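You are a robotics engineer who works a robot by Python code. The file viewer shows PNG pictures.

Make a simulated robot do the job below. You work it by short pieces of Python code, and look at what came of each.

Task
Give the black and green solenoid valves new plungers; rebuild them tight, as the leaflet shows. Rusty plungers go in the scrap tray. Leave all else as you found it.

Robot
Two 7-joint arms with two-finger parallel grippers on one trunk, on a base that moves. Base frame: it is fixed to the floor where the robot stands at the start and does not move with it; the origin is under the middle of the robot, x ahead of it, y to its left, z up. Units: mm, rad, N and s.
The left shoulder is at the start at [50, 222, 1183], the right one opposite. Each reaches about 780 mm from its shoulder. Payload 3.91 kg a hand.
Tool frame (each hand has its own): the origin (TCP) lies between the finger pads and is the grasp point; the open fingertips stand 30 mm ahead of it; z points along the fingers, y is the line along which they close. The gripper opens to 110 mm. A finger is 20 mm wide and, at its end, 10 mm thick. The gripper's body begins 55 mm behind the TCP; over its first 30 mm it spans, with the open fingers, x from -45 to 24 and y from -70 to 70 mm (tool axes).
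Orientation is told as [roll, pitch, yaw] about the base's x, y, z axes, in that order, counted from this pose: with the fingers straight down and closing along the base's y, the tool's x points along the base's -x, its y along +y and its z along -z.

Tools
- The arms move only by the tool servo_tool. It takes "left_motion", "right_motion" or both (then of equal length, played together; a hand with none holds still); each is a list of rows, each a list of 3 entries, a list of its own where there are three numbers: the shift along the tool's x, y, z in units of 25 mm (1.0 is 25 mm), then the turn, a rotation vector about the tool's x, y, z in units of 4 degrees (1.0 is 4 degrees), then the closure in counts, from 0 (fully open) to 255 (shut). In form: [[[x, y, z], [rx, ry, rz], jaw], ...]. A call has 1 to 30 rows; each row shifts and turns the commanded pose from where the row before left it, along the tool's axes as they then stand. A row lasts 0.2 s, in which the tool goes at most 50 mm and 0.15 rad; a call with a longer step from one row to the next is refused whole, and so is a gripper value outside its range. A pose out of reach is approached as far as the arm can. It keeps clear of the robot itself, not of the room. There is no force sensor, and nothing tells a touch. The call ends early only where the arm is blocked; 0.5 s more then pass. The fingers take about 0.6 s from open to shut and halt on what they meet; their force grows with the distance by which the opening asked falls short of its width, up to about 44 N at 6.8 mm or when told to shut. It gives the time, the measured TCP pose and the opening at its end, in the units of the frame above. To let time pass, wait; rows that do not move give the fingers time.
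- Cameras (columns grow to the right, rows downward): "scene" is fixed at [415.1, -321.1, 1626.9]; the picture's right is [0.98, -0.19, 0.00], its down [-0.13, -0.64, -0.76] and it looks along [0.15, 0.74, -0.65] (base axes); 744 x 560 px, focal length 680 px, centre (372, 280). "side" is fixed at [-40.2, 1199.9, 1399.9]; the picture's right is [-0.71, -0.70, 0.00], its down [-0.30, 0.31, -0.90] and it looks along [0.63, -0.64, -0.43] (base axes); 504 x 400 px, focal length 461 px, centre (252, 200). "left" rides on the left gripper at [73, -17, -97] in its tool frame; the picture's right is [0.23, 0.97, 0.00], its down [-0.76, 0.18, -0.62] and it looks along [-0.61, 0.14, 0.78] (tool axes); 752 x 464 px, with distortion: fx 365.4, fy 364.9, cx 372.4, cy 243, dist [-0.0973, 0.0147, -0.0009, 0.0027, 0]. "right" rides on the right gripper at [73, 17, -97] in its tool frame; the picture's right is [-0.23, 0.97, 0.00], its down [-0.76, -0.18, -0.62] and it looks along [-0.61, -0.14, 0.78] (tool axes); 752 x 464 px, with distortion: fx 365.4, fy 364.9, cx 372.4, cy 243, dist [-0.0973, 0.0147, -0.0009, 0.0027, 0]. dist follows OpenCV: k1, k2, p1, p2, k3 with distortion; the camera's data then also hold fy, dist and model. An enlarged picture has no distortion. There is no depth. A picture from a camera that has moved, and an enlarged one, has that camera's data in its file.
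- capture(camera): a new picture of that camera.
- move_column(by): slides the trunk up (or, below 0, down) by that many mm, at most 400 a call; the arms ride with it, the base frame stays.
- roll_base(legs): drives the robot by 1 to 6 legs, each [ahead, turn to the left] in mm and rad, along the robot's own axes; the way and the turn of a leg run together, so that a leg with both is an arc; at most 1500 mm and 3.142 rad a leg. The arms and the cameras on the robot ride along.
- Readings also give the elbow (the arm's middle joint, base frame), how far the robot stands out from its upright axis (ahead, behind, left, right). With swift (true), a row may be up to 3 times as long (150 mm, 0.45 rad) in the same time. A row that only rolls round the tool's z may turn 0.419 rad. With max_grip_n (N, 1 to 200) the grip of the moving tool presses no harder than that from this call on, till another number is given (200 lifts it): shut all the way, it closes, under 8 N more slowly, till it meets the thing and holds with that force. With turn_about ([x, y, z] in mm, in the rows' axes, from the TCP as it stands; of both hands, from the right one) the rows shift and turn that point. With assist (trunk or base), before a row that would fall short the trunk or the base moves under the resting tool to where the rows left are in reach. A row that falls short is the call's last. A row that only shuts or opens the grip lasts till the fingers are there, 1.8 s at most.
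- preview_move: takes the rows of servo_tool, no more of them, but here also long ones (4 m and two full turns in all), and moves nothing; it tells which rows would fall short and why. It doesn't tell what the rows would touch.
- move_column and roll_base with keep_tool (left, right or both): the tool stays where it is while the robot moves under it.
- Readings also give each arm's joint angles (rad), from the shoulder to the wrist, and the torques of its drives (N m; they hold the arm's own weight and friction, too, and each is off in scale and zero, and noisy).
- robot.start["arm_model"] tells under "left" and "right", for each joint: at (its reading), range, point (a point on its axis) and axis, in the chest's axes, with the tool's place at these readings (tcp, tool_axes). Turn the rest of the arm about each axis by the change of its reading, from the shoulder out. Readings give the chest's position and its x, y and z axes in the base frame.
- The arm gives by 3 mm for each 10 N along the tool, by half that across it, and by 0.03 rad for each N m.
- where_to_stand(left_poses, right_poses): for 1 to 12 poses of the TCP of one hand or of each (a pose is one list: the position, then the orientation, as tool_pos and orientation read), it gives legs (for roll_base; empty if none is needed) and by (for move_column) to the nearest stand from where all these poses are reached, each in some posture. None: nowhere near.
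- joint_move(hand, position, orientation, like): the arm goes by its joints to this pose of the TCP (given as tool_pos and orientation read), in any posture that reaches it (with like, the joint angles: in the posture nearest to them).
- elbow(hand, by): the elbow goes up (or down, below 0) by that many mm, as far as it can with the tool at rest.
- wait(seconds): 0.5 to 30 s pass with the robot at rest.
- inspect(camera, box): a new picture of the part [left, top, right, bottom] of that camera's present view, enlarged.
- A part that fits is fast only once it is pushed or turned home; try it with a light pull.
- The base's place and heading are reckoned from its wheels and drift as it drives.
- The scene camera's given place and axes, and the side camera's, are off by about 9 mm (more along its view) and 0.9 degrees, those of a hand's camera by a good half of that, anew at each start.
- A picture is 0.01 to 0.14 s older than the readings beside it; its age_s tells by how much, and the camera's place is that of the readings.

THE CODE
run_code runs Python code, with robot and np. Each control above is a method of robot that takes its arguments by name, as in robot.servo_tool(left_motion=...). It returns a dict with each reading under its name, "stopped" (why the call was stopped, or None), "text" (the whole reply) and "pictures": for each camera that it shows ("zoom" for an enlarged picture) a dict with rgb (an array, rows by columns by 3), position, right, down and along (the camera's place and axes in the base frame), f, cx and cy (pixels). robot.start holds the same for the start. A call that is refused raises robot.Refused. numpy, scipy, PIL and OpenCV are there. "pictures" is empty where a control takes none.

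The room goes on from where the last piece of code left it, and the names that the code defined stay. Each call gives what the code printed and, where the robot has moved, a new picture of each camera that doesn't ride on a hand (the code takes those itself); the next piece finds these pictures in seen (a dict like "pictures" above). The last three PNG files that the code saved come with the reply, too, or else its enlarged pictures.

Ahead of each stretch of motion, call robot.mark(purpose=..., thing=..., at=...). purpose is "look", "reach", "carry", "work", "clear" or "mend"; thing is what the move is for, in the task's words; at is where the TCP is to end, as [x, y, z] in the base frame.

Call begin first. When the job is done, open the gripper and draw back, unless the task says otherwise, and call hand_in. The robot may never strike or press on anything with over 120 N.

Request:
begin()

```text
The code runs in /workdir/runs/start0.
time: 0.0
left_tool_pos: [312.1, 257.7, 1162.4]
left_orientation: [-0.001, 0.0, 0.003]
left_opening: 110.1
left_joint angles: [-0.328, 2.119, 0.78, 2.15, -0.929, 1.583, -2.255]
left_joint torques: [6.36, 5.72, 4.2, -3.27, -0.02, 0.04, 0.03]
left_elbow: [116.0, 469.6, 1339.7]
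right_tool_pos: [399.2, -57.9, 1175.3]
right_orientation: [0.002, 0.001, 0.0]
right_opening: 110.1
right_joint angles: [1.808, 0.38, -1.26, 1.653, -1.3, 1.939, -1.782]
right_joint torques: [11.87, 0.51, 6.29, -1.21, 0.1, -0.07, 0.03]
right_elbow: [321.9, -316.8, 1256.3]
trunk travel left (down, up): [-425.0, 57.0]
robot x, y, heading: [3.1, -3.6, -0.002]
stands out: [444.0, 293.0, 541.0, 380.0]
chest position: [-0.2, 0.3, 1183.3]
chest axes: [[1.0, 0.0, 0.0], [0.0, 1.0, 0.0], [0.0, 0.0, 1.0]]
at 0 s; pictures: scene, side
```

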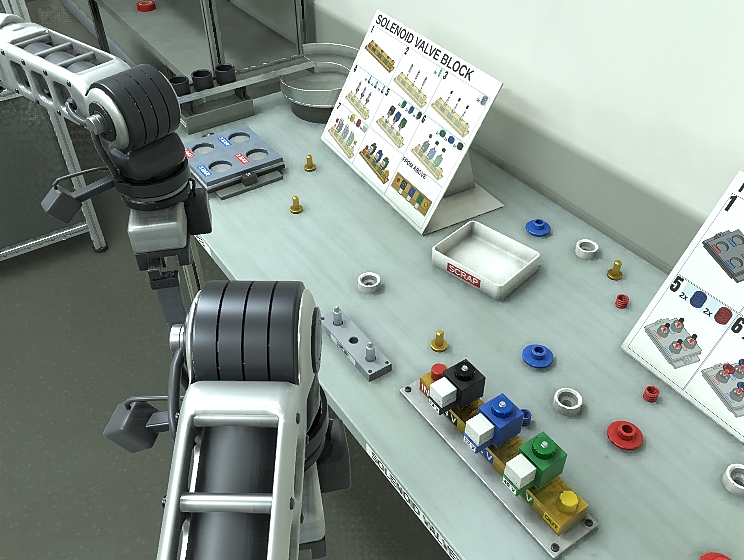

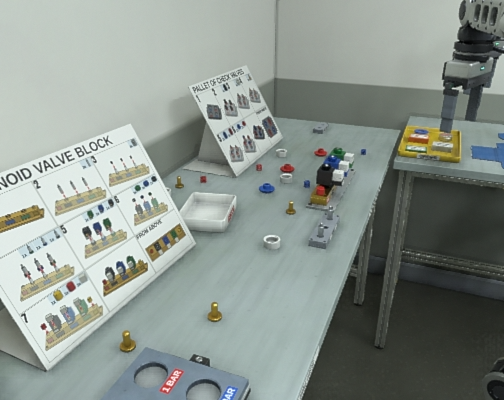

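```python
import json
print(robot.start.keys())
print({k:v for k,v in robot.start.items() if k not in('pictures','text')})
for c,p in robot.start['pictures'].items(): print(c,{k:v for k,v in p.items() if k!='rgb'})
r=robot.inspect(camera='scene',box=[310,0,520,240])
r=robot.inspect(camera='scene',box=[390,340,610,560])
r=robot.inspect(camera='scene',box=[300,270,420,390])
```

```text
dict_keys(['stopped', 'text', 'time', 'left_tool_pos', 'left_orientation', 'left_opening', 'left_joint angles', 'left_joint torques', 'left_elbow', 'right_tool_pos', 'right_orientation', 'right_opening', 'right_joint angles', 'right_joint torques', 'right_elbow', 'trunk travel left (down, up)', 'robot x, y, heading', 'stands out', 'chest position', 'chest axes', 'pictures', 'arm_model'])
{'stopped': None, 'time': 0.0, 'left_tool_pos': [312.1, 257.7, 1162.4], 'left_orientation': [-0.001, 0.0, 0.003], 'left_opening': 110.1, 'left_joint angles': [-0.328, 2.119, 0.78, 2.15, -0.929, 1.583, -2.255], 'left_joint torques': [6.36, 5.72, 4.2, -3.27, -0.02, 0.04, 0.03], 'left_elbow': [116.0, 469.6, 1339.7], 'right_tool_pos': [399.2, -57.9, 1175.3], 'right_orientation': [0.002, 0.001, 0.0], 'right_opening': 110.1, 'right_joint angles': [1.808, 0.38, -1.26, 1.653, -1.3, 1.939, -1.782], 'right_joint torques': [11.87, 0.51, 6.29, -1.21, 0.1, -0.07, 0.03], 'right_elbow': [321.9, -316.8, 1256.3], 'trunk travel left (down, up)': [-425.0, 57.0], 'robot x, y, heading': [3.1, -3.6, -0.002], 'stands out': [444.0, 293.0, 541.0, 380.0], 'chest position': [-0.2, 0.3, 1183.3], 'chest axes': [[1.0, 0.0, 0.0], [0.0, 1.0, 0.0], [0.0, 0.0, 1.0]], 'arm_model': {'left': {'at': [-0.32847, 2.11935, 0.77999, 2.15007, -0.92869, 1.58354, -2.25514], 'range': [[-1.15192, 2.96706], [-0.40143, 2.56563], [-2.56563, 2.56563], [0.03491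, 2.51327], [-2.86234, 2.86234], [-2.00713, 2.00713], [-3.00197, 3.00197]], 'point': [[50.0, 157.8, 0.0], [50.0, 222.2, 0.0], [65.0, 298.4, 44.1], [117.4, 468.8, 153.7], [188.1, 407.8, 166.8], [312.0, 256.2, 169.4], [312.0, 256.2, 114.4]], 'axis': [[0.0, -1.0, 0.0], [0.9465, 0.0, -0.3226], [-0.1683, -0.8532, -0.4936], [0.4699, 0.3708, -0.8011], [-0.6331, 0.774, -0.0131], [0.7741, 0.6331, -0.0006], [0.0002, 0.0006, 1.0]], 'slides': [False, False, False, False, False, False, False], 'tcp': [312.0, 256.1, -20.6], 'tool_axes': [[-1.0, -0.0012, 0.0002], [-0.0012, 1.0, -0.0006], [-0.0002, -0.0006, -1.0]]}, 'right': {'at': [1.80834, 0.38031, -1.26013, 1.65352, -1.30062, 1.93854, -1.78198], 'range': [[-1.15192, 2.96706], [-0.40143, 2.56563], [-2.56563, 2.56563], [0.03491, 2.51327], [-2.86234, 2.86234], [-2.00713, 2.00713], [-3.00197, 3.00197]], 'point': [[50.0, -157.8, 0.0], [50.0, -222.2, 0.0], [130.6, -255.4, 19.5], [324.0, -315.0, 72.6], [360.5, -236.9, 110.9], [398.9, -58.4, 181.5], [398.9, -58.3, 126.5]], 'axis': [[0.0, -1.0, 0.0], [0.2353, 0.0, -0.9719], [0.9025, -0.3712, 0.2185], [-0.3343, -0.2838, 0.8987], [0.1961, 0.9118, 0.3608], [-0.9776, 0.2103, -0.0002], [0.0005, 0.0014, -1.0]], 'slides': [False, False, False, False, False, False, False], 'tcp': [399.0, -58.1, -8.5], 'tool_axes': [[-1.0, 0.0008, -0.0005], [0.0008, 1.0, 0.0014], [0.0005, 0.0014, -1.0]]}}}
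scene {'position': array([ 415.1, -321.1, 1626.9]), 'right': array([ 0.9811, -0.1934,  0.    ]), 'down': array([-0.126 , -0.6394, -0.7584]), 'along': array([ 0.1467,  0.7441, -0.6517]), 'f': 680.4, 'cx': 372.0, 'cy': 280.0, 'age_s': 0.049}
right {'position': array([ 326.7,  -43.6, 1272.7]), 'right': array([0.2267, 0.974 , 0.001 ]), 'down': array([ 0.7621, -0.178 ,  0.6226]), 'along': array([ 0.6066, -0.1403, -0.7826]), 'f': 365.4, 'cx': 372.4, 'cy': 243.0, 'fy': 364.9, 'dist': array([-0.0973,  0.0147, -0.0009,  0.0027,  0.    ]), 'model': 'radial', 'age_s': 0.047}
left {'position': array([ 239.7,  239.3, 1259.2]), 'right': array([-2.289e-01,  9.735e-01, -2.000e-04]), 'down': array([0.7608, 0.1791, 0.6237]), 'along': array([ 0.6071,  0.1426, -0.7817]), 'f': 365.4, 'cx': 372.4, 'cy': 243.0, 'fy': 364.9, 'dist': array([-0.0973,  0.0147, -0.0009,  0.0027,  0.    ]), 'model': 'radial', 'age_s': 0.024}
side {'position': array([ -40.2, 1199.9, 1399.9]), 'right': array([-0.7115, -0.7026,  0.    ]), 'down': array([-0.3049,  0.3087, -0.901 ]), 'along': array([ 0.6331, -0.6411, -0.4339]), 'f': 461.1, 'cx': 252.0, 'cy': 200.0, 'age_s': 0.039}
at 0 s; pictures: 002_zoom.png, 003_zoom.png, 004_zoom.png
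```

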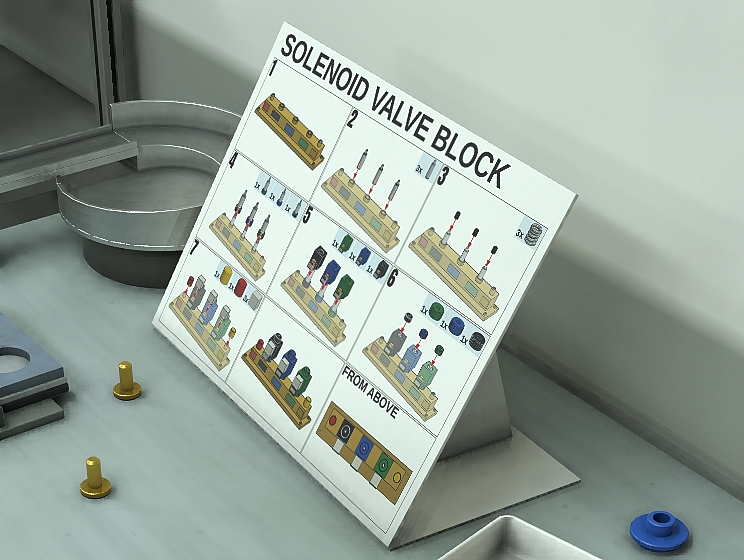

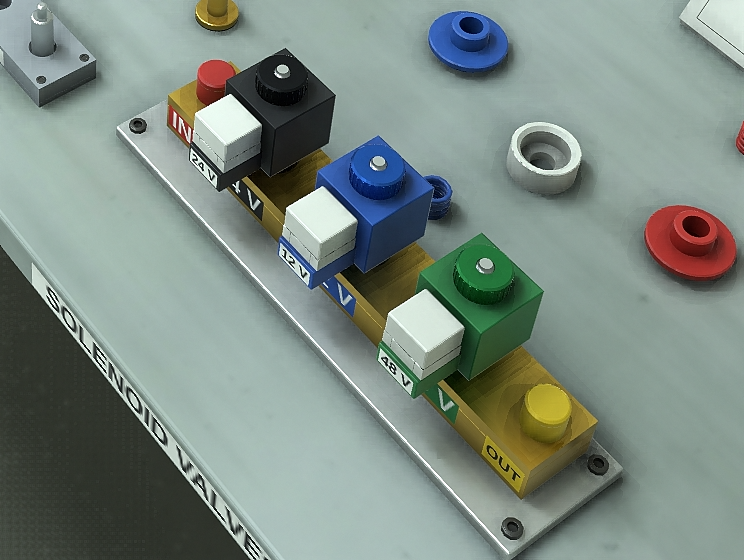

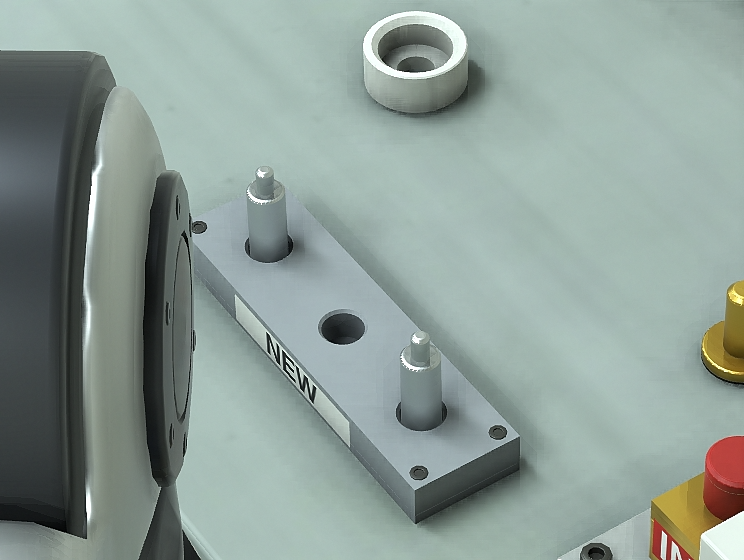

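```python
r=robot.inspect(camera='scene',box=[345,20,455,130])
r=robot.inspect(camera='scene',box=[400,55,510,165])
r=robot.inspect(camera='scene',box=[325,60,425,160])
```

```text
at 0 s; pictures: 005_zoom.png, 006_zoom.png, 007_zoom.png
```

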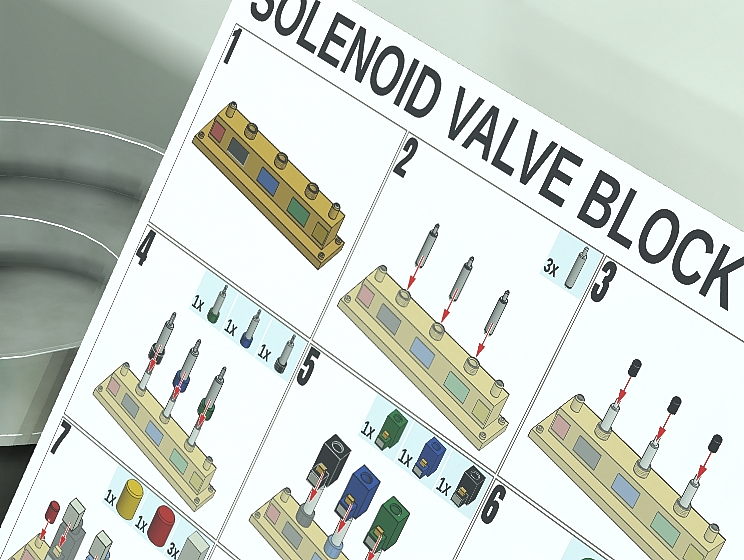

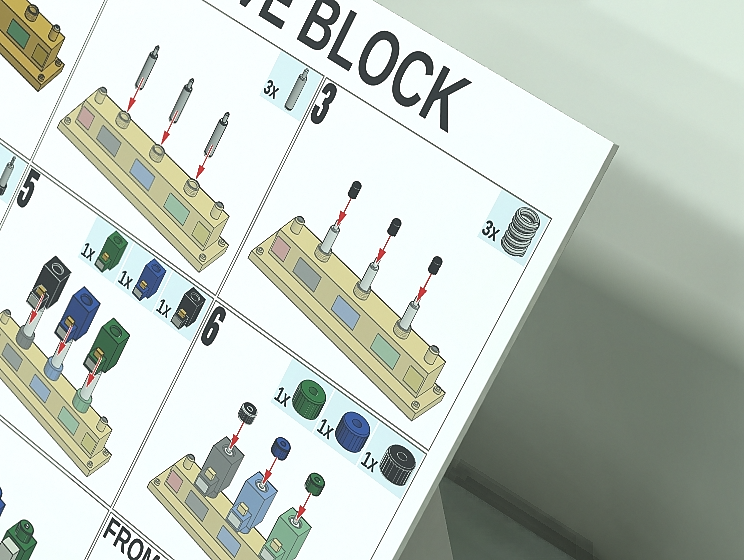

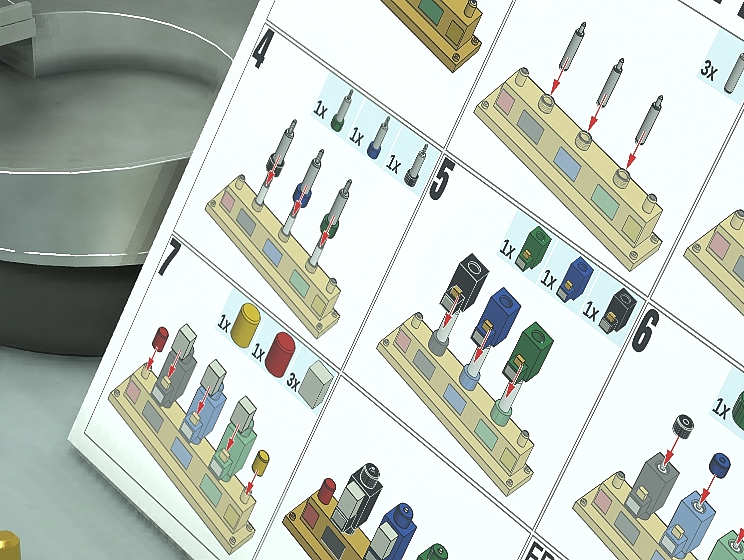

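```python
r=robot.inspect(camera='scene',box=[380,110,480,235])
r=robot.inspect(camera='side',box=[0,140,170,290])
r=robot.inspect(camera='side',box=[0,230,170,370])
```

```text
at 0 s; pictures: 008_zoom.png, 009_zoom.png, 010_zoom.png
```

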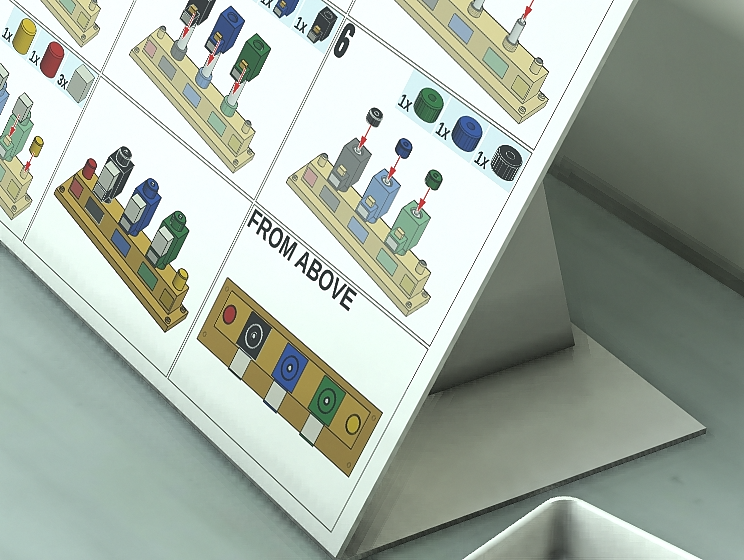

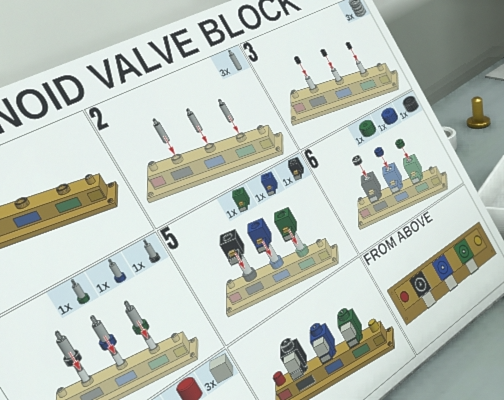

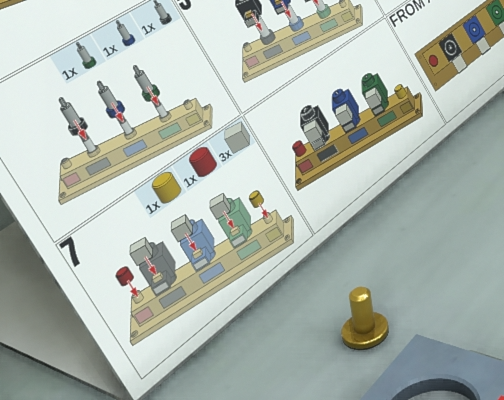

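```python
from PIL import Image
import cv2
def save(p,name,scale=1):
    im=Image.fromarray(p['rgb'])
    if scale!=1: im=im.resize((int(im.width*scale),int(im.height*scale)),Image.LANCZOS)
    im.save(name)
r=robot.inspect(camera='side',box=[280,135,384,255]); zs1=r['pictures']['zoom']; save(zs1,'a.png',1.5)
r=robot.capture(camera='right'); pr0=r['pictures']['right']; save(pr0,'b.png')
r=robot.capture(camera='left'); pl0=r['pictures']['left']; save(pl0,'c.png')
print({k:v for k,v in zs1.items() if k!='rgb'})
```

```text
{'position': array([ -40.2, 1199.9, 1399.9]), 'right': array([-0.7115, -0.7026,  0.    ]), 'down': array([-0.3049,  0.3087, -0.901 ]), 'along': array([ 0.6331, -0.6411, -0.4339]), 'f': 1537.2, 'cx': -14.7, 'cy': 216.7, 'age_s': 0.039}
at 0 s; pictures: a.png, b.png, c.png
```

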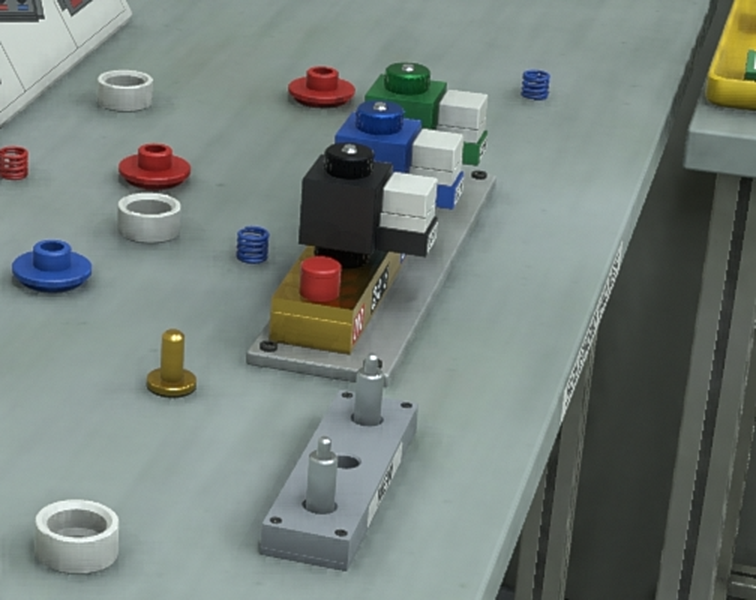

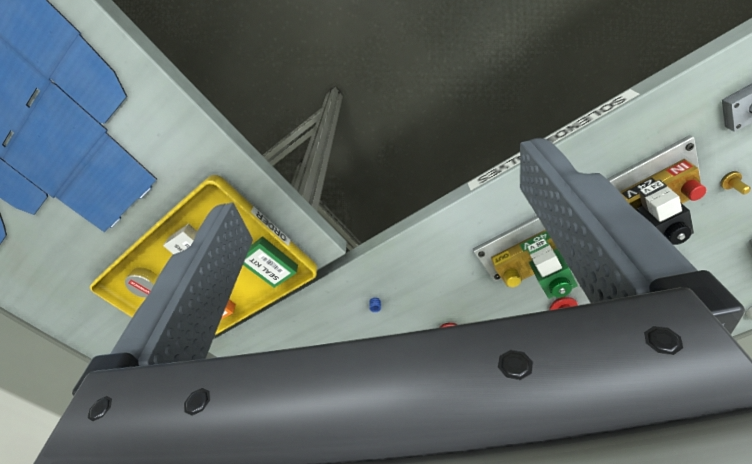

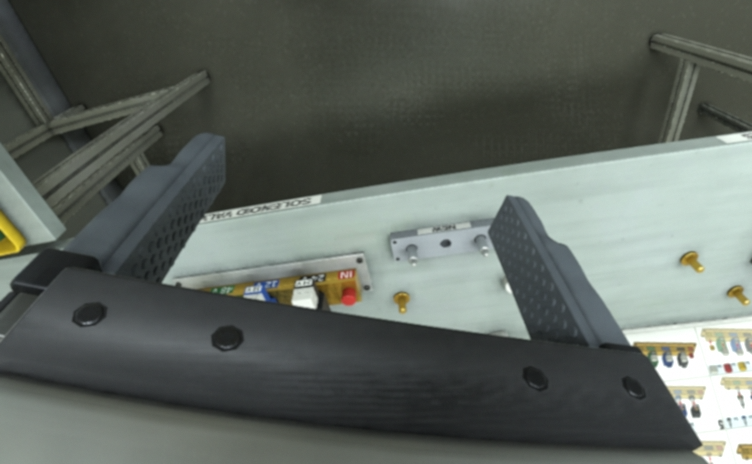

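```python
from scipy.spatial.transform import Rotation as Rot
from scipy.optimize import least_squares
np.set_printoptions(precision=2,suppress=True,linewidth=150)
def camdir(p,u,v):
    fy=p.get('fy',p['f'])
    if p.get('dist') is not None and np.any(p['dist']):
        K=np.array([[p['f'],0,p['cx']],[0,fy,p['cy']],[0,0,1.]])
        x,y=cv2.undistortPointsIter(np.array([[[u,v]]],float),K,np.array(p['dist'],float),None,None,(3,50,1e-9))[0,0]
    else: x,y=(u-p['cx'])/p['f'],(v-p['cy'])/fy
    return np.array([x,y,1.])
def camR(p): return np.array([p['right'],p['down'],p['along']]).T
def ray(p,u,v):
    d=camR(p)@camdir(p,u,v); return np.array(p['position'],float),d/np.linalg.norm(d)
def tri(*obs):
    A=np.zeros((3,3));b=np.zeros(3);rs=[ray(*o) for o in obs]
    for o,d in rs:
        M=np.eye(3)-np.outer(d,d);A+=M;b+=M@o
    X=np.linalg.solve(A,b)
    return X,np.array([np.linalg.norm(np.cross(X-o,d)) for o,d in rs])
def onz(p,u,v,z):
    o,d=ray(p,u,v); return o+d*(z-o[2])/d[2]
def proj(p,X):
    c=camR(p).T@(np.array(X,float)-p['position']); x,y=c[0]/c[2],c[1]/c[2]
    if p.get('dist') is not None:
        k1,k2,p1,p2,k3=p['dist']; r2=x*x+y*y; k=1+k1*r2+k2*r2*r2+k3*r2**3
        x,y=x*k+2*p1*x*y+p2*(r2+2*x*x),y*k+p1*(r2+2*y*y)+2*p2*x*y
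    return np.array([p['cx']+p['f']*x,p['cy']+p.get('fy',p['f'])*y])
def zoom(cam,box,name=None,scale=1):
    z=robot.inspect(camera=cam,box=[int(b) for b in box])['pictures']['zoom']
    if name: save(z,name,scale)
    return z
zA=zoom('scene',[390,340,610,560])
zB=zoom('scene',[300,270,420,390])
zr1=zoom('right',[560,70,752,260],'a.png',1.5)
zr2=zoom('right',[450,200,610,320],'b.png',1.5)
zl1=zoom('left',[290,200,510,330],'c.png',1.5)
```

```text
at 0 s; pictures: a.png, b.png, c.png
```

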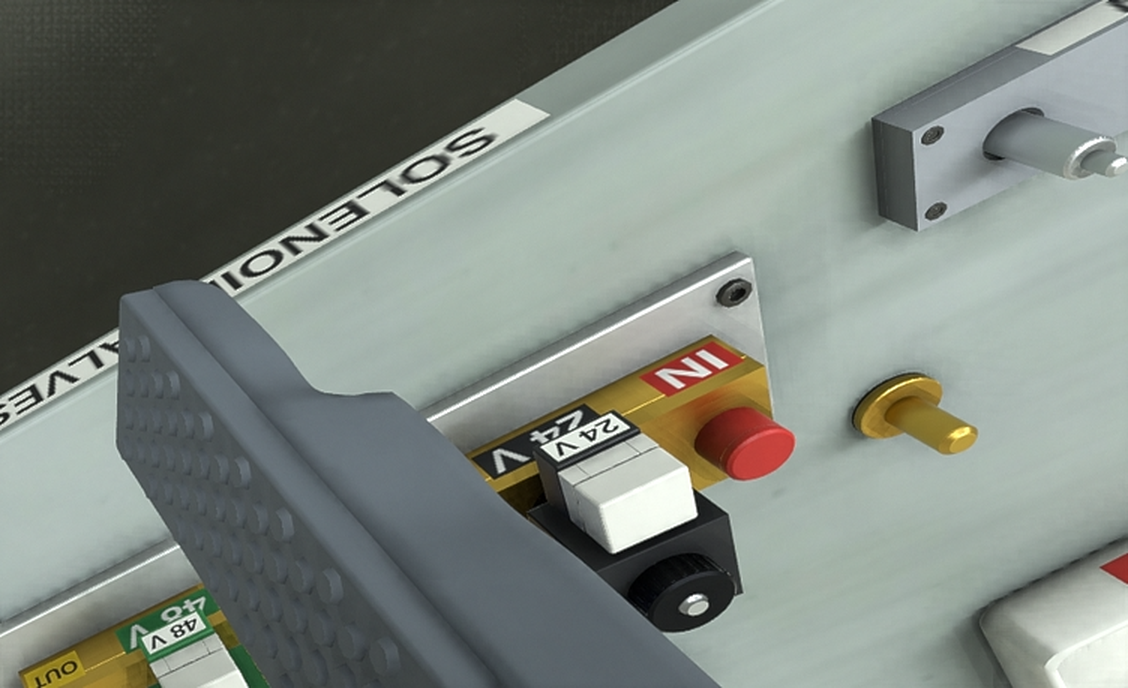

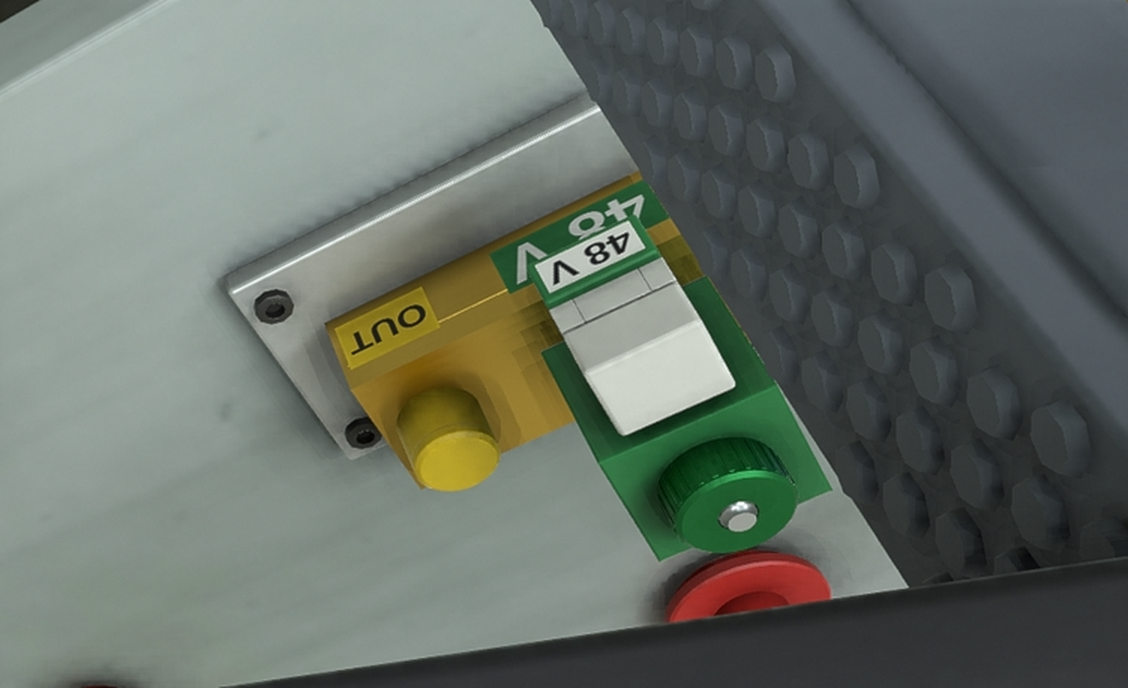

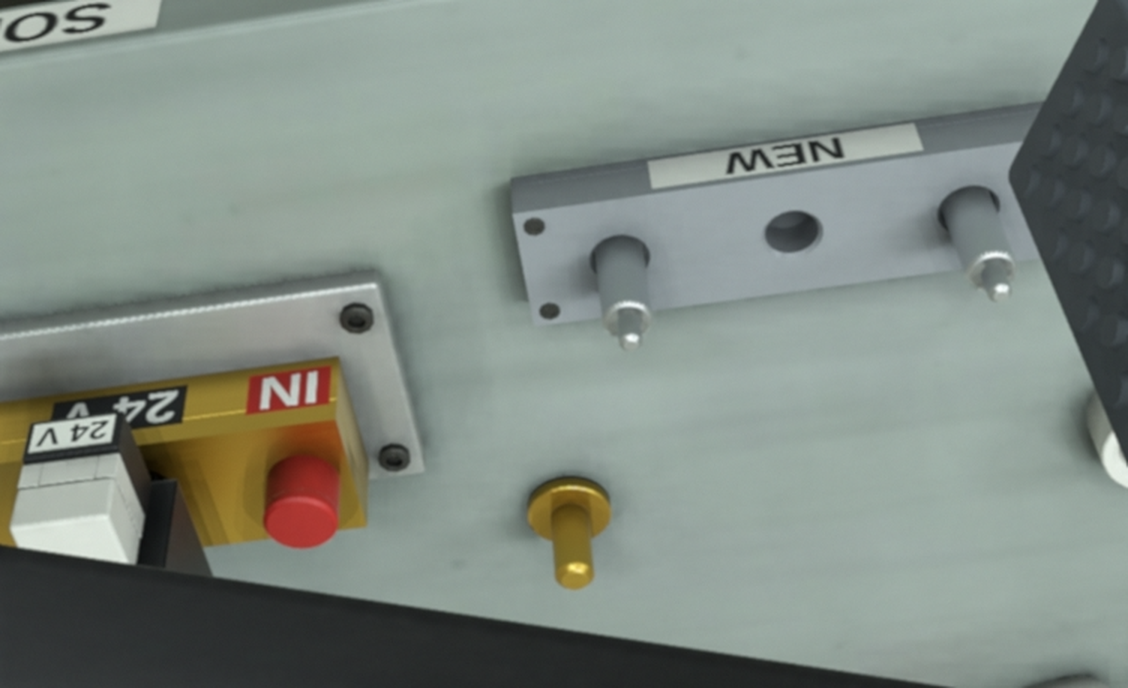

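```python
OBS=[] # (camname, pic, name, u, v)
def add(cam,p,d,s=1):
    for k,(u,v) in d.items(): OBS.append((cam,{a:b for a,b in p.items() if a!='rgb'},k,(u+.5)/s-.5,(v+.5)/s-.5))
add('scene',zA,dict(s1=(138,125),s3=(512,528),s4=(598,464),kS=(283,70),bS=(378,162),gS=(485,265),yel=(547,402),red=(216,72)))
add('scene',zB,dict(r1=(419,472),r2=(497,432),r3=(199,227),n1=(421,336),n2=(264,170),hole=(342,327)))
add('side',zs1,dict(kS=(349,149),bS=(380,106),gS=(408,67),red=(321,264),s2=(268,346),s3=(479,175),r1=(406,405),r2=(347,395),r3=(341,533),n1=(372,357),n2=(325,439),brass=(173,333),hole=(345,462)),1.5)
add('right',zr1,dict(s1=(734,292),kS=(695,605),red=(760,452),r1=(932,135),r2=(935,210),n1=(1118,165),brass=(961,439)),1.5)
add('right',zr2,dict(s3=(273,306),s4=(363,433),yel=(457,461),gS=(739,518)),1.5)
add('left',zl1,dict(s1=(356,318),s2=(393,457),r1=(534,226),r2=(549,311),n1=(630,341),n2=(999,291),red=(301,520),brass=(574,575),hole=(794,231)),1.5)
CAMS=['scene','side','left','right']
def corr(p,c):
    # c: 3 shift + 3 rot in camera's axes
    R=camR(p); q=dict(p); q['position']=np.array(p['position'])+R@c[:3]
    R2=R@Rot.from_rotvec(c[3:]).as_matrix(); q['right'],q['down'],q['along']=R2.T; return q
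def BA(OBS,verbose=True):
    names=sorted({o[2] for o in OBS if sum(1 for q in OBS if q[2]==o[2])>1})
    X0=np.array([tri(*[(o[1],o[3],o[4]) for o in OBS if o[2]==n])[0] for n in names])
    sig={'scene':(6,.009),'side':(6,.009),'left':(3,.005),'right':(3,.005)}
    def res(x):
        C=x[:24].reshape(4,6); X=x[24:].reshape(-1,3); r=[]
        for cam,p,n,u,v in OBS:
            if n not in names: continue
            q=corr(p,C[CAMS.index(cam)]); P=X[names.index(n)]
            o,d=ray(q,u,v); r+=list(np.cross(P-o,d)/0.4)
        for i,c in enumerate(CAMS): r+=list(C[i,:3]/sig[c][0])+list(C[i,3:]/sig[c][1])
        return np.array(r)
    s=least_squares(res,np.r_[np.zeros(24),X0.ravel()],x_scale='jac')
    C=s.x[:24].reshape(4,6);X=s.x[24:].reshape(-1,3)
    if verbose:
        print('cost',s.cost,len(s.fun))
        for i,c in enumerate(CAMS): print(c,C[i,:3],np.degrees(C[i,3:]))
        for n,x in zip(names,X): print(n,x)
    return dict(zip(CAMS,C)),dict(zip(names,X))
CC,PT=BA(OBS)
```

```text
cost 10.032108982731513 165
scene [-2.07  0.89  1.84] [ 0.05 -0.58  0.02]
side [-0.81  1.64 -0.66] [ 0.56 -0.46 -0.3 ]
left [-0.91  1.91 -1.78] [ 0.01 -0.11  0.16]
right [ 0.11 -1.18  1.39] [-0.01 -0.01  0.08]
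bS [667.14 180.06 961.02]
brass [644.71 379.11 894.  ]
gS [695.72 113.49 961.26]
hole [516.15 403.76 878.28]
kS [639.03 246.4  960.79]
n1 [534.81 361.34 912.61]
n2 [498.19 445.73 912.9 ]
r1 [529.55 336.02 879.17]
r2 [556.94 347.75 879.19]
r3 [476.55 458.92 878.76]
red [618.56 291.91 913.52]
s1 [577.41 297.69 872.63]
s2 [629.16 319.8  872.27]
s3 [691.29  32.82 872.31]
s4 [743.12  54.85 872.61]
yel [715.    67.32 914.17]
at 0 s; pictures: none, as the robot has not moved
```

```python
z=zoom('scene',[345,70,385,110],'a.png',1.3)
z=zoom('scene',[372,92,422,150],'b.png',1.3)
z=zoom('side',[20,228,110,305],'c.png',2)
```

```text
at 0 s; pictures: a.png, b.png, c.png
```

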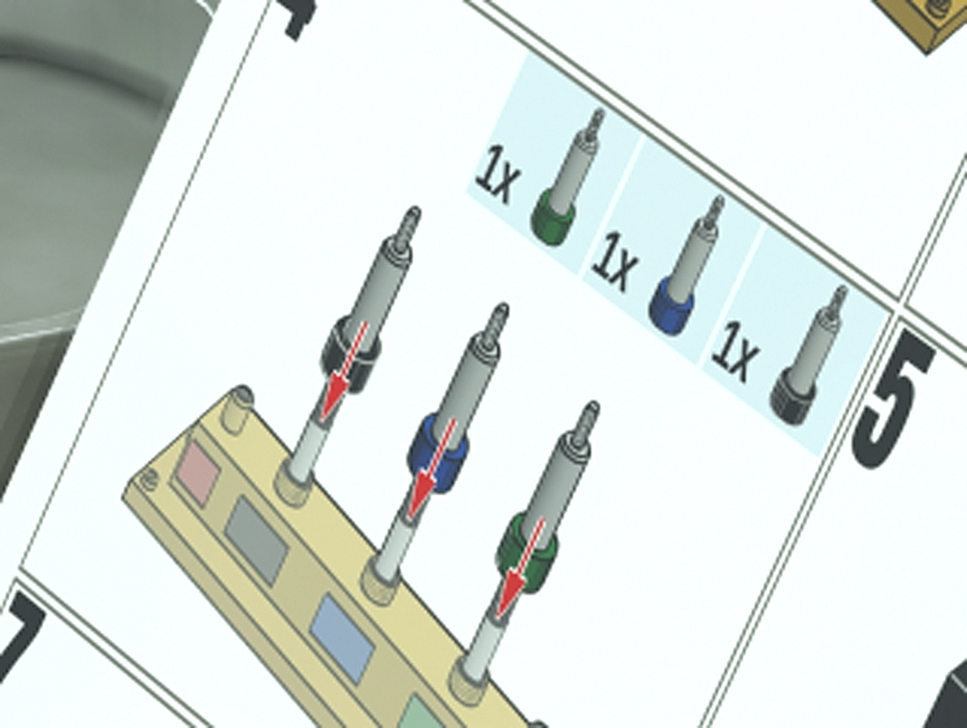

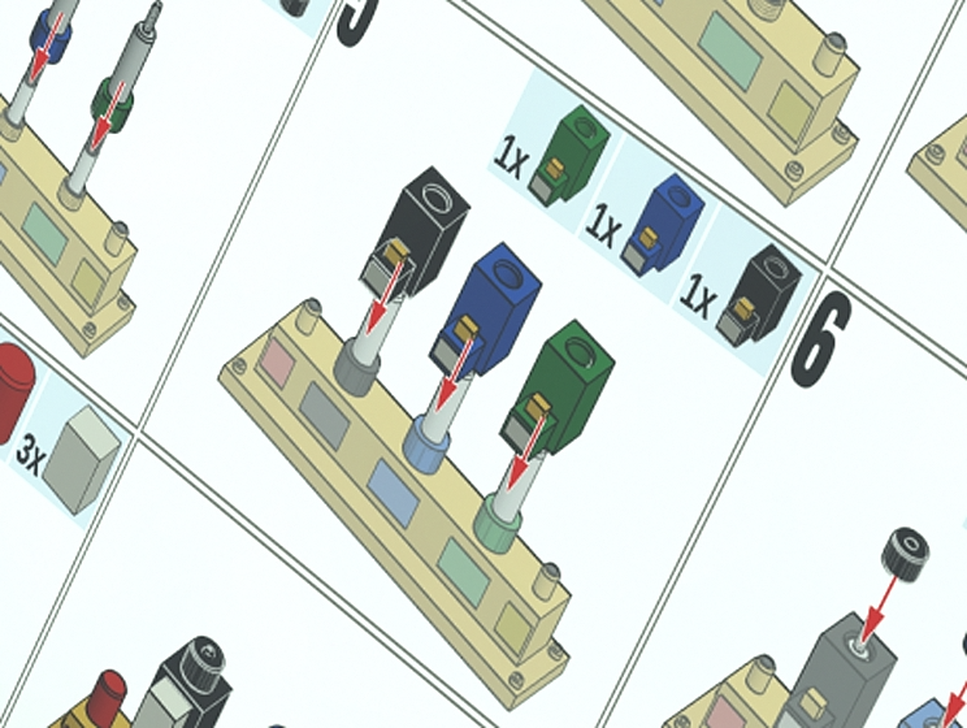

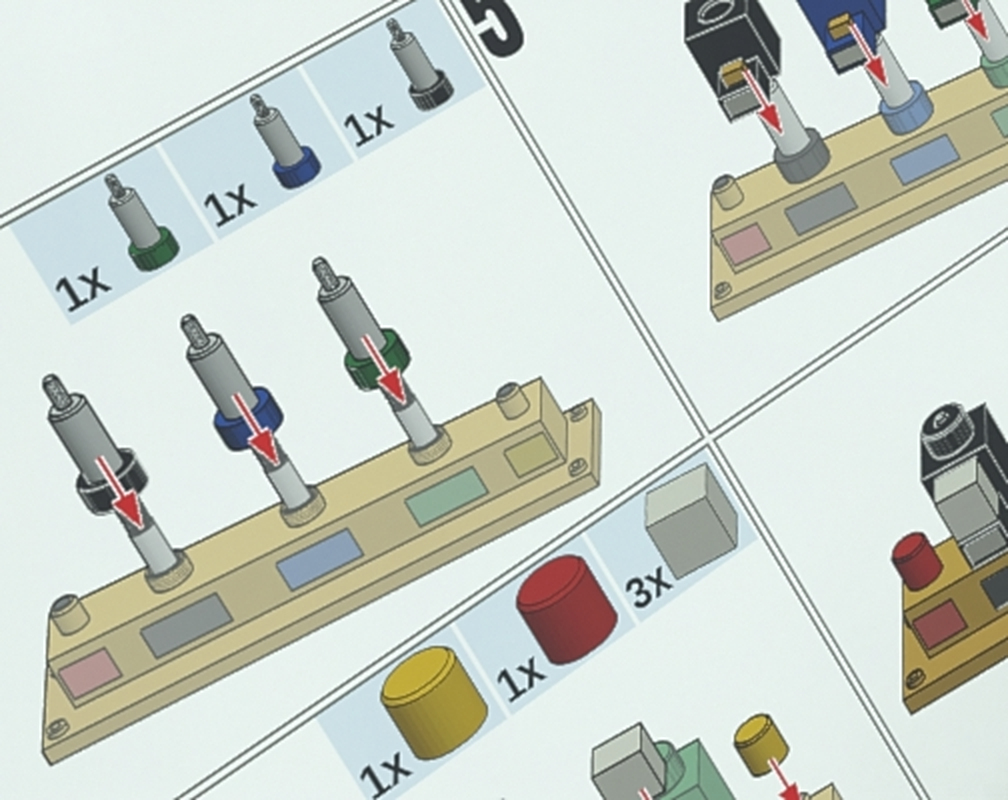

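```python
zk=zoom('scene',[410,350,500,430],'a.png',1.5)
zg=zoom('scene',[490,425,590,515],'b.png',1.5)
zs2=zoom('side',[300,150,360,215],'c.png',2)
```

```text
at 0 s; pictures: a.png, b.png, c.png
```

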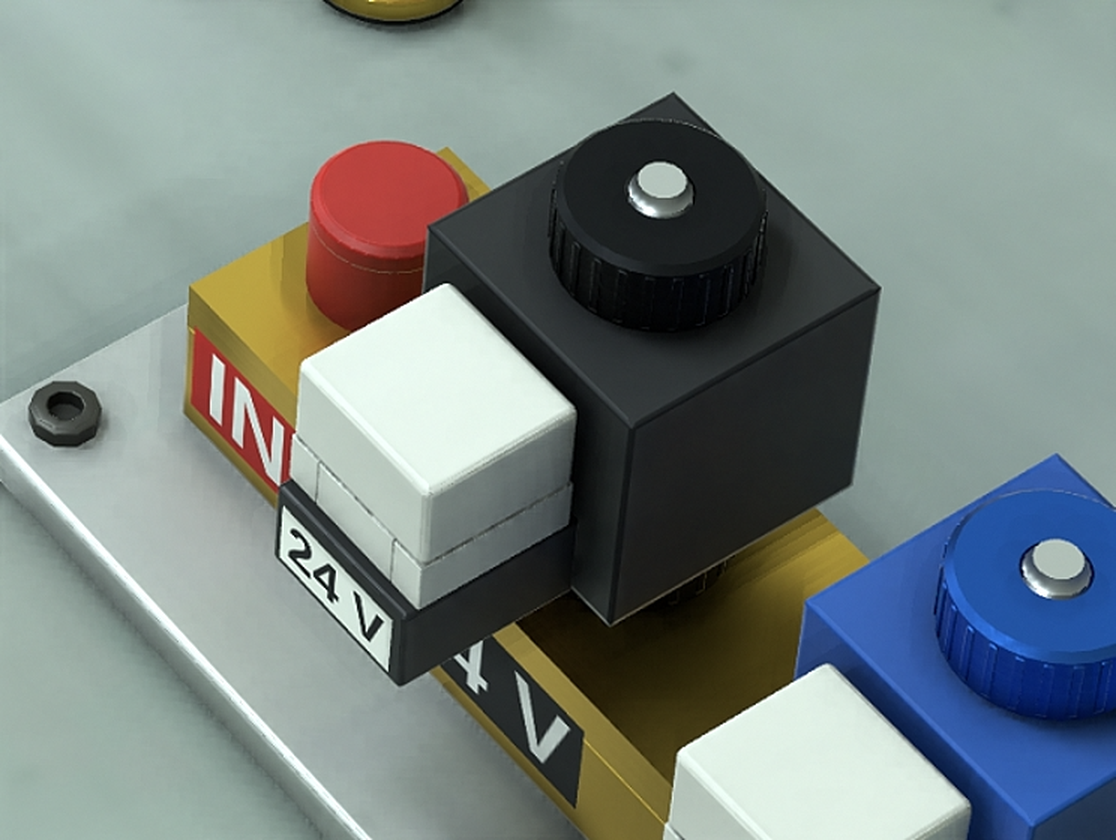

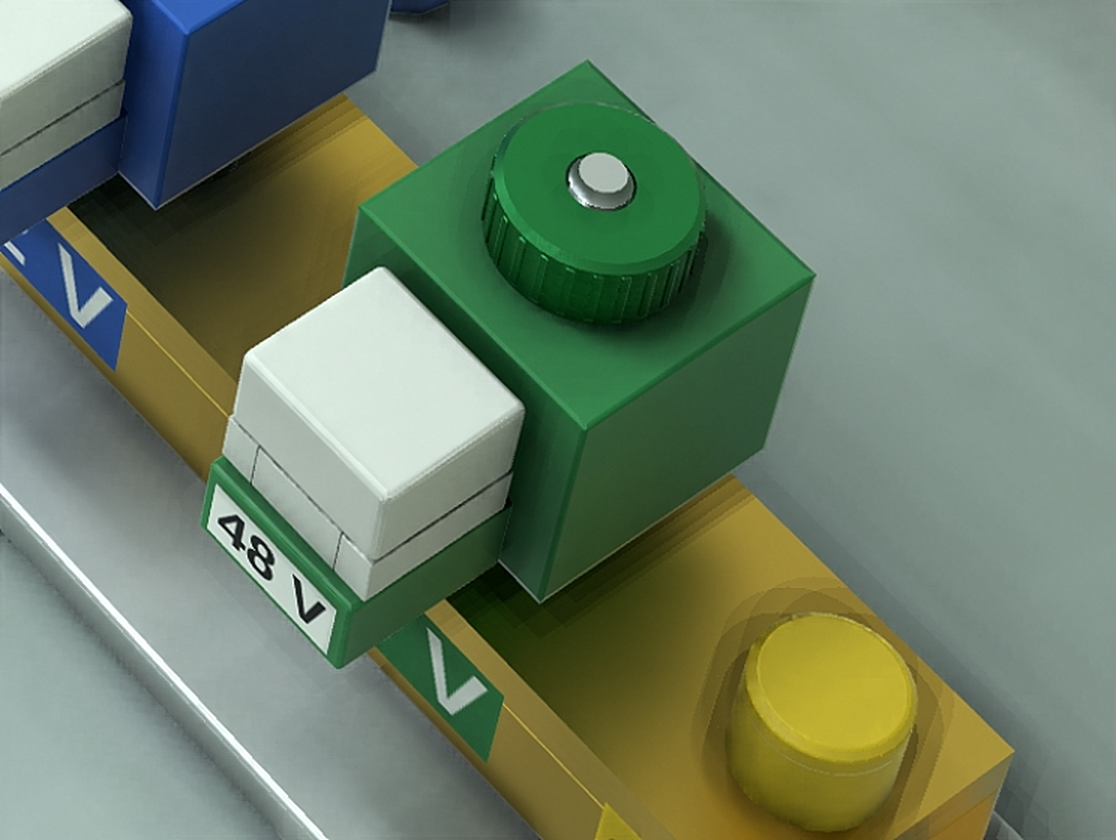

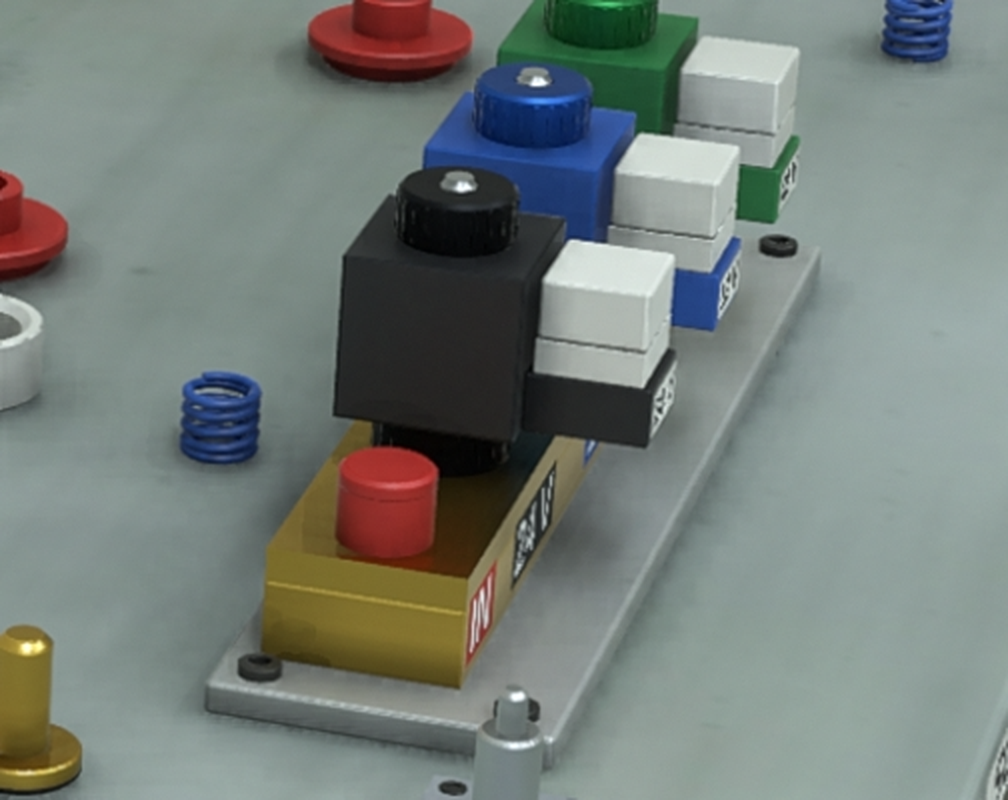

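```python
def cs(p,cam): return corr(p,CC[cam])
def S(u,v,s): return (u+.5)/s-.5,(v+.5)/s-.5
d=(PT['s1']-PT['s3']+PT['s2']-PT['s4']); TH=np.arctan2(d[1],d[0])-np.pi/2; print(np.degrees(TH))
O=(PT['kS']+PT['gS']+PT['bS'])/3; O[2]=0
RW=Rot.from_euler('z',TH).as_matrix()
def W(X): return RW.T@(np.array(X)-O)
def B(w): return RW@np.array(w,float)+O
for n in PT: print(n,W(PT[n]))
k=cs(zk,'scene'); s=cs(zs2,'side')
for n,a,b in [('coil top back IN',(673,93),(344,257)),('coil top front OUT',(631,424),(565,217)),('coil top front IN',(428,227),(529,272)),('coil top back OUT',(879,289),(392,196)),
  ('plug top front OUT',(428,490),(673,254)),('plug top front IN',(300,362),(646,295)),('shelf bot front OUT',(400,686),(672,405)),('shelf top front IN',(280,485),(649,388)),('block top front IN',(190,286),(469,578)),('block top back IN',(447,148),(268,548)),('block bot front IN',(185,412),(460,686))]:
    X,e=tri((k,*S(*a,1.5)),(s,*S(*b,2))); print(n,W(X),e)
sc0=cs(robot.start['pictures']['scene'],'scene'); sd0=cs(robot.start['pictures']['side'],'side')
zt=zoom('scene',[420,205,560,310],'a.png',1.2); zt2=zoom('side',[165,180,255,245],'b.png',1.8)
```

```text
23.269785659676995
bS [ -0.11   0.13 961.02]
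brass [ 57.92 191.85 894.  ]
gS [ -0.16 -72.31 961.26]
hole [-50.44 265.28 878.28]
kS [  0.27  72.18 960.79]
n1 [-50.06 218.94 912.61]
n2 [-50.36 310.94 912.9 ]
r1 [-64.9  197.76 879.17]
r2 [-35.1  197.71 879.19]
r3 [-65.03 331.6  878.76]
red [ -0.55 122.07 913.52]
s1 [-36.07 143.64 872.63]
s2 [ 20.2  143.51 872.27]
s3 [ -36.1  -144.67  872.31]
s4 [  20.23 -144.91  872.61]
yel [  -0.68 -122.34  914.17]
coil top back IN [ 19.58  91.89 947.7 ] [0.3 0.3]
coil top front OUT [-20.06  52.31 948.33] [0. 0.]
coil top front IN [-20.99  90.69 949.48] [0.23 0.23]
coil top back OUT [ 19.21  51.91 947.76] [0.43 0.43]
plug top front OUT [-45.64  59.6  946.05] [0.03 0.03]
plug top front IN [-45.4   84.82 945.61] [0.38 0.38]
shelf bot front OUT [-48.15  58.82 910.63] [0.16 0.16]
shelf top front IN [-47.72  84.24 924.22] [0.36 0.36]
block top front IN [-22.26 135.36 896.88] [0.01 0.01]
block top back IN [ 21.6  135.52 896.58] [0.26 0.26]
block bot front IN [-22.09 135.01 871.33] [0.03 0.03]
at 0 s; pictures: a.png, b.png
```

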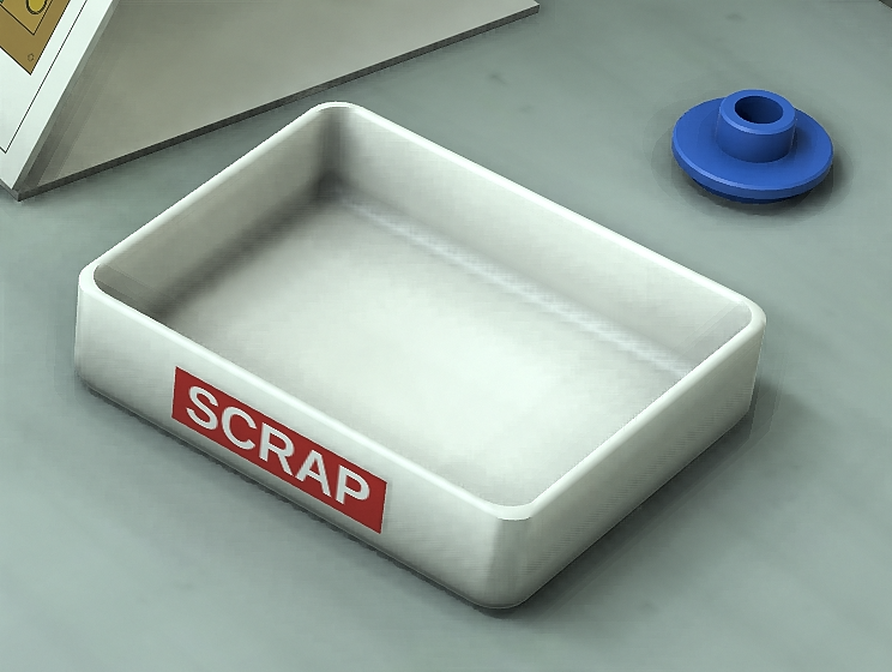

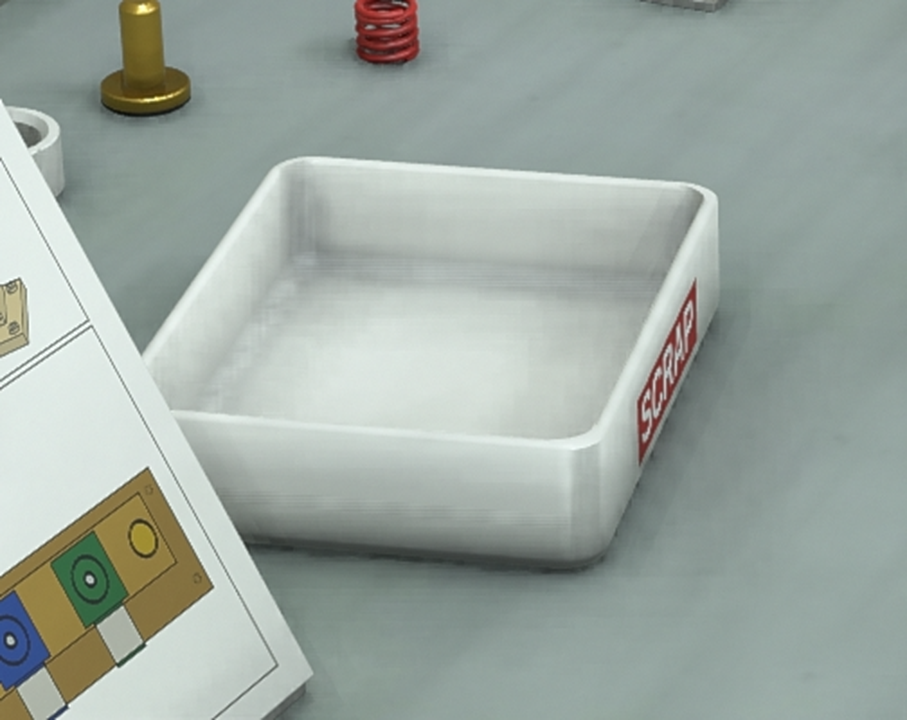

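```python
t1=cs(zt,'scene'); t2=cs(zt2,'side')
for n,a,b in [('front left',(80,275),(596,443)),('front right',(513,520),(712,188)),('back right',(764,310),(290,159)),('lab',(176,366),(638,400)),('lab2',(381,535),(696,345))]:
    X,e=tri((t1,*S(*a,1.2)),(t2,*S(*b,1.8))); print(n,W(X),e)
ZT=864
for uv in [(330,398),(400,490),(455,558),(215,255)]: print('edge',W(onz(sc0,*uv,ZT)))
def topview(p,z,ur=(-250,450),vr=(-500,550),res=1):
    us=np.arange(ur[1],ur[0],-res); vs=np.arange(vr[1],vr[0],-res)
    U,V=np.meshgrid(us,vs,indexing='ij'); P=np.stack([U,V,np.full(U.shape,z)],-1).reshape(-1,3)@RW.T+O
    c=(P-p['position'])@camR(p); x=c[:,0]/c[:,2]*p['f']+p['cx']; y=c[:,1]/c[:,2]*p['f']+p['cy']
    im=cv2.remap(p['rgb'],x.reshape(U.shape).astype('f4'),y.reshape(U.shape).astype('f4'),cv2.INTER_LINEAR).copy()
    for u in range(-200,450,100):
        r=int((ur[1]-u)/res); cv2.line(im,(0,r),(im.shape[1],r),(255,255,0),1); cv2.putText(im,str(u),(2,r-2),0,.4,(255,0,0))
    for v in range(-400,550,100):
        c=int((vr[1]-v)/res); cv2.line(im,(c,0),(c,im.shape[0]),(255,255,0),1); cv2.putText(im,str(v),(c+2,12),0,.4,(255,0,0))
    return im
Image.fromarray(topview(sc0,ZT)).save('a.png')
Image.fromarray(topview(sd0,ZT,ur=(-800,450),vr=(-1000,550),res=1.5)).save('b.png')
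print('robot in W',W([0,0,0]))
rr=cs(pr0,'right')
for uv in [(347,247),(150,80),(100,25),(290,205)]: print('2nd table',W(onz(rr,*uv,ZT)),onz(rr,*uv,ZT))
```

```text
front left [170.69 356.78 898.37] [1.82 1.82]
front right [201.97 216.39 897.28] [0.3 0.3]
back right [313.13 241.07 898.07] [1.54 1.54]
lab [176.08 319.92 889.99] [0.58 0.58]
lab2 [191.61 252.12 870.75] [0.96 0.96]
edge [-133.53  198.91  864.  ]
edge [-137.72   22.    864.  ]
edge [-137.11  -86.45  864.  ]
edge [-133.44  596.99  864.  ]
robot in W [-684.12   98.28    0.  ]
2nd table [-156.08 -296.17  864.  ] [ 640.92 -153.75  864.  ]
2nd table [-469.81 -323.36  864.  ] [ 363.45 -302.67  864.  ]
2nd table [-538.37 -318.41  864.  ] [ 298.51 -325.21  864.  ]
2nd table [-256.87 -311.92  864.  ] [ 554.55 -208.04  864.  ]
at 0 s; pictures: a.png, b.png
```

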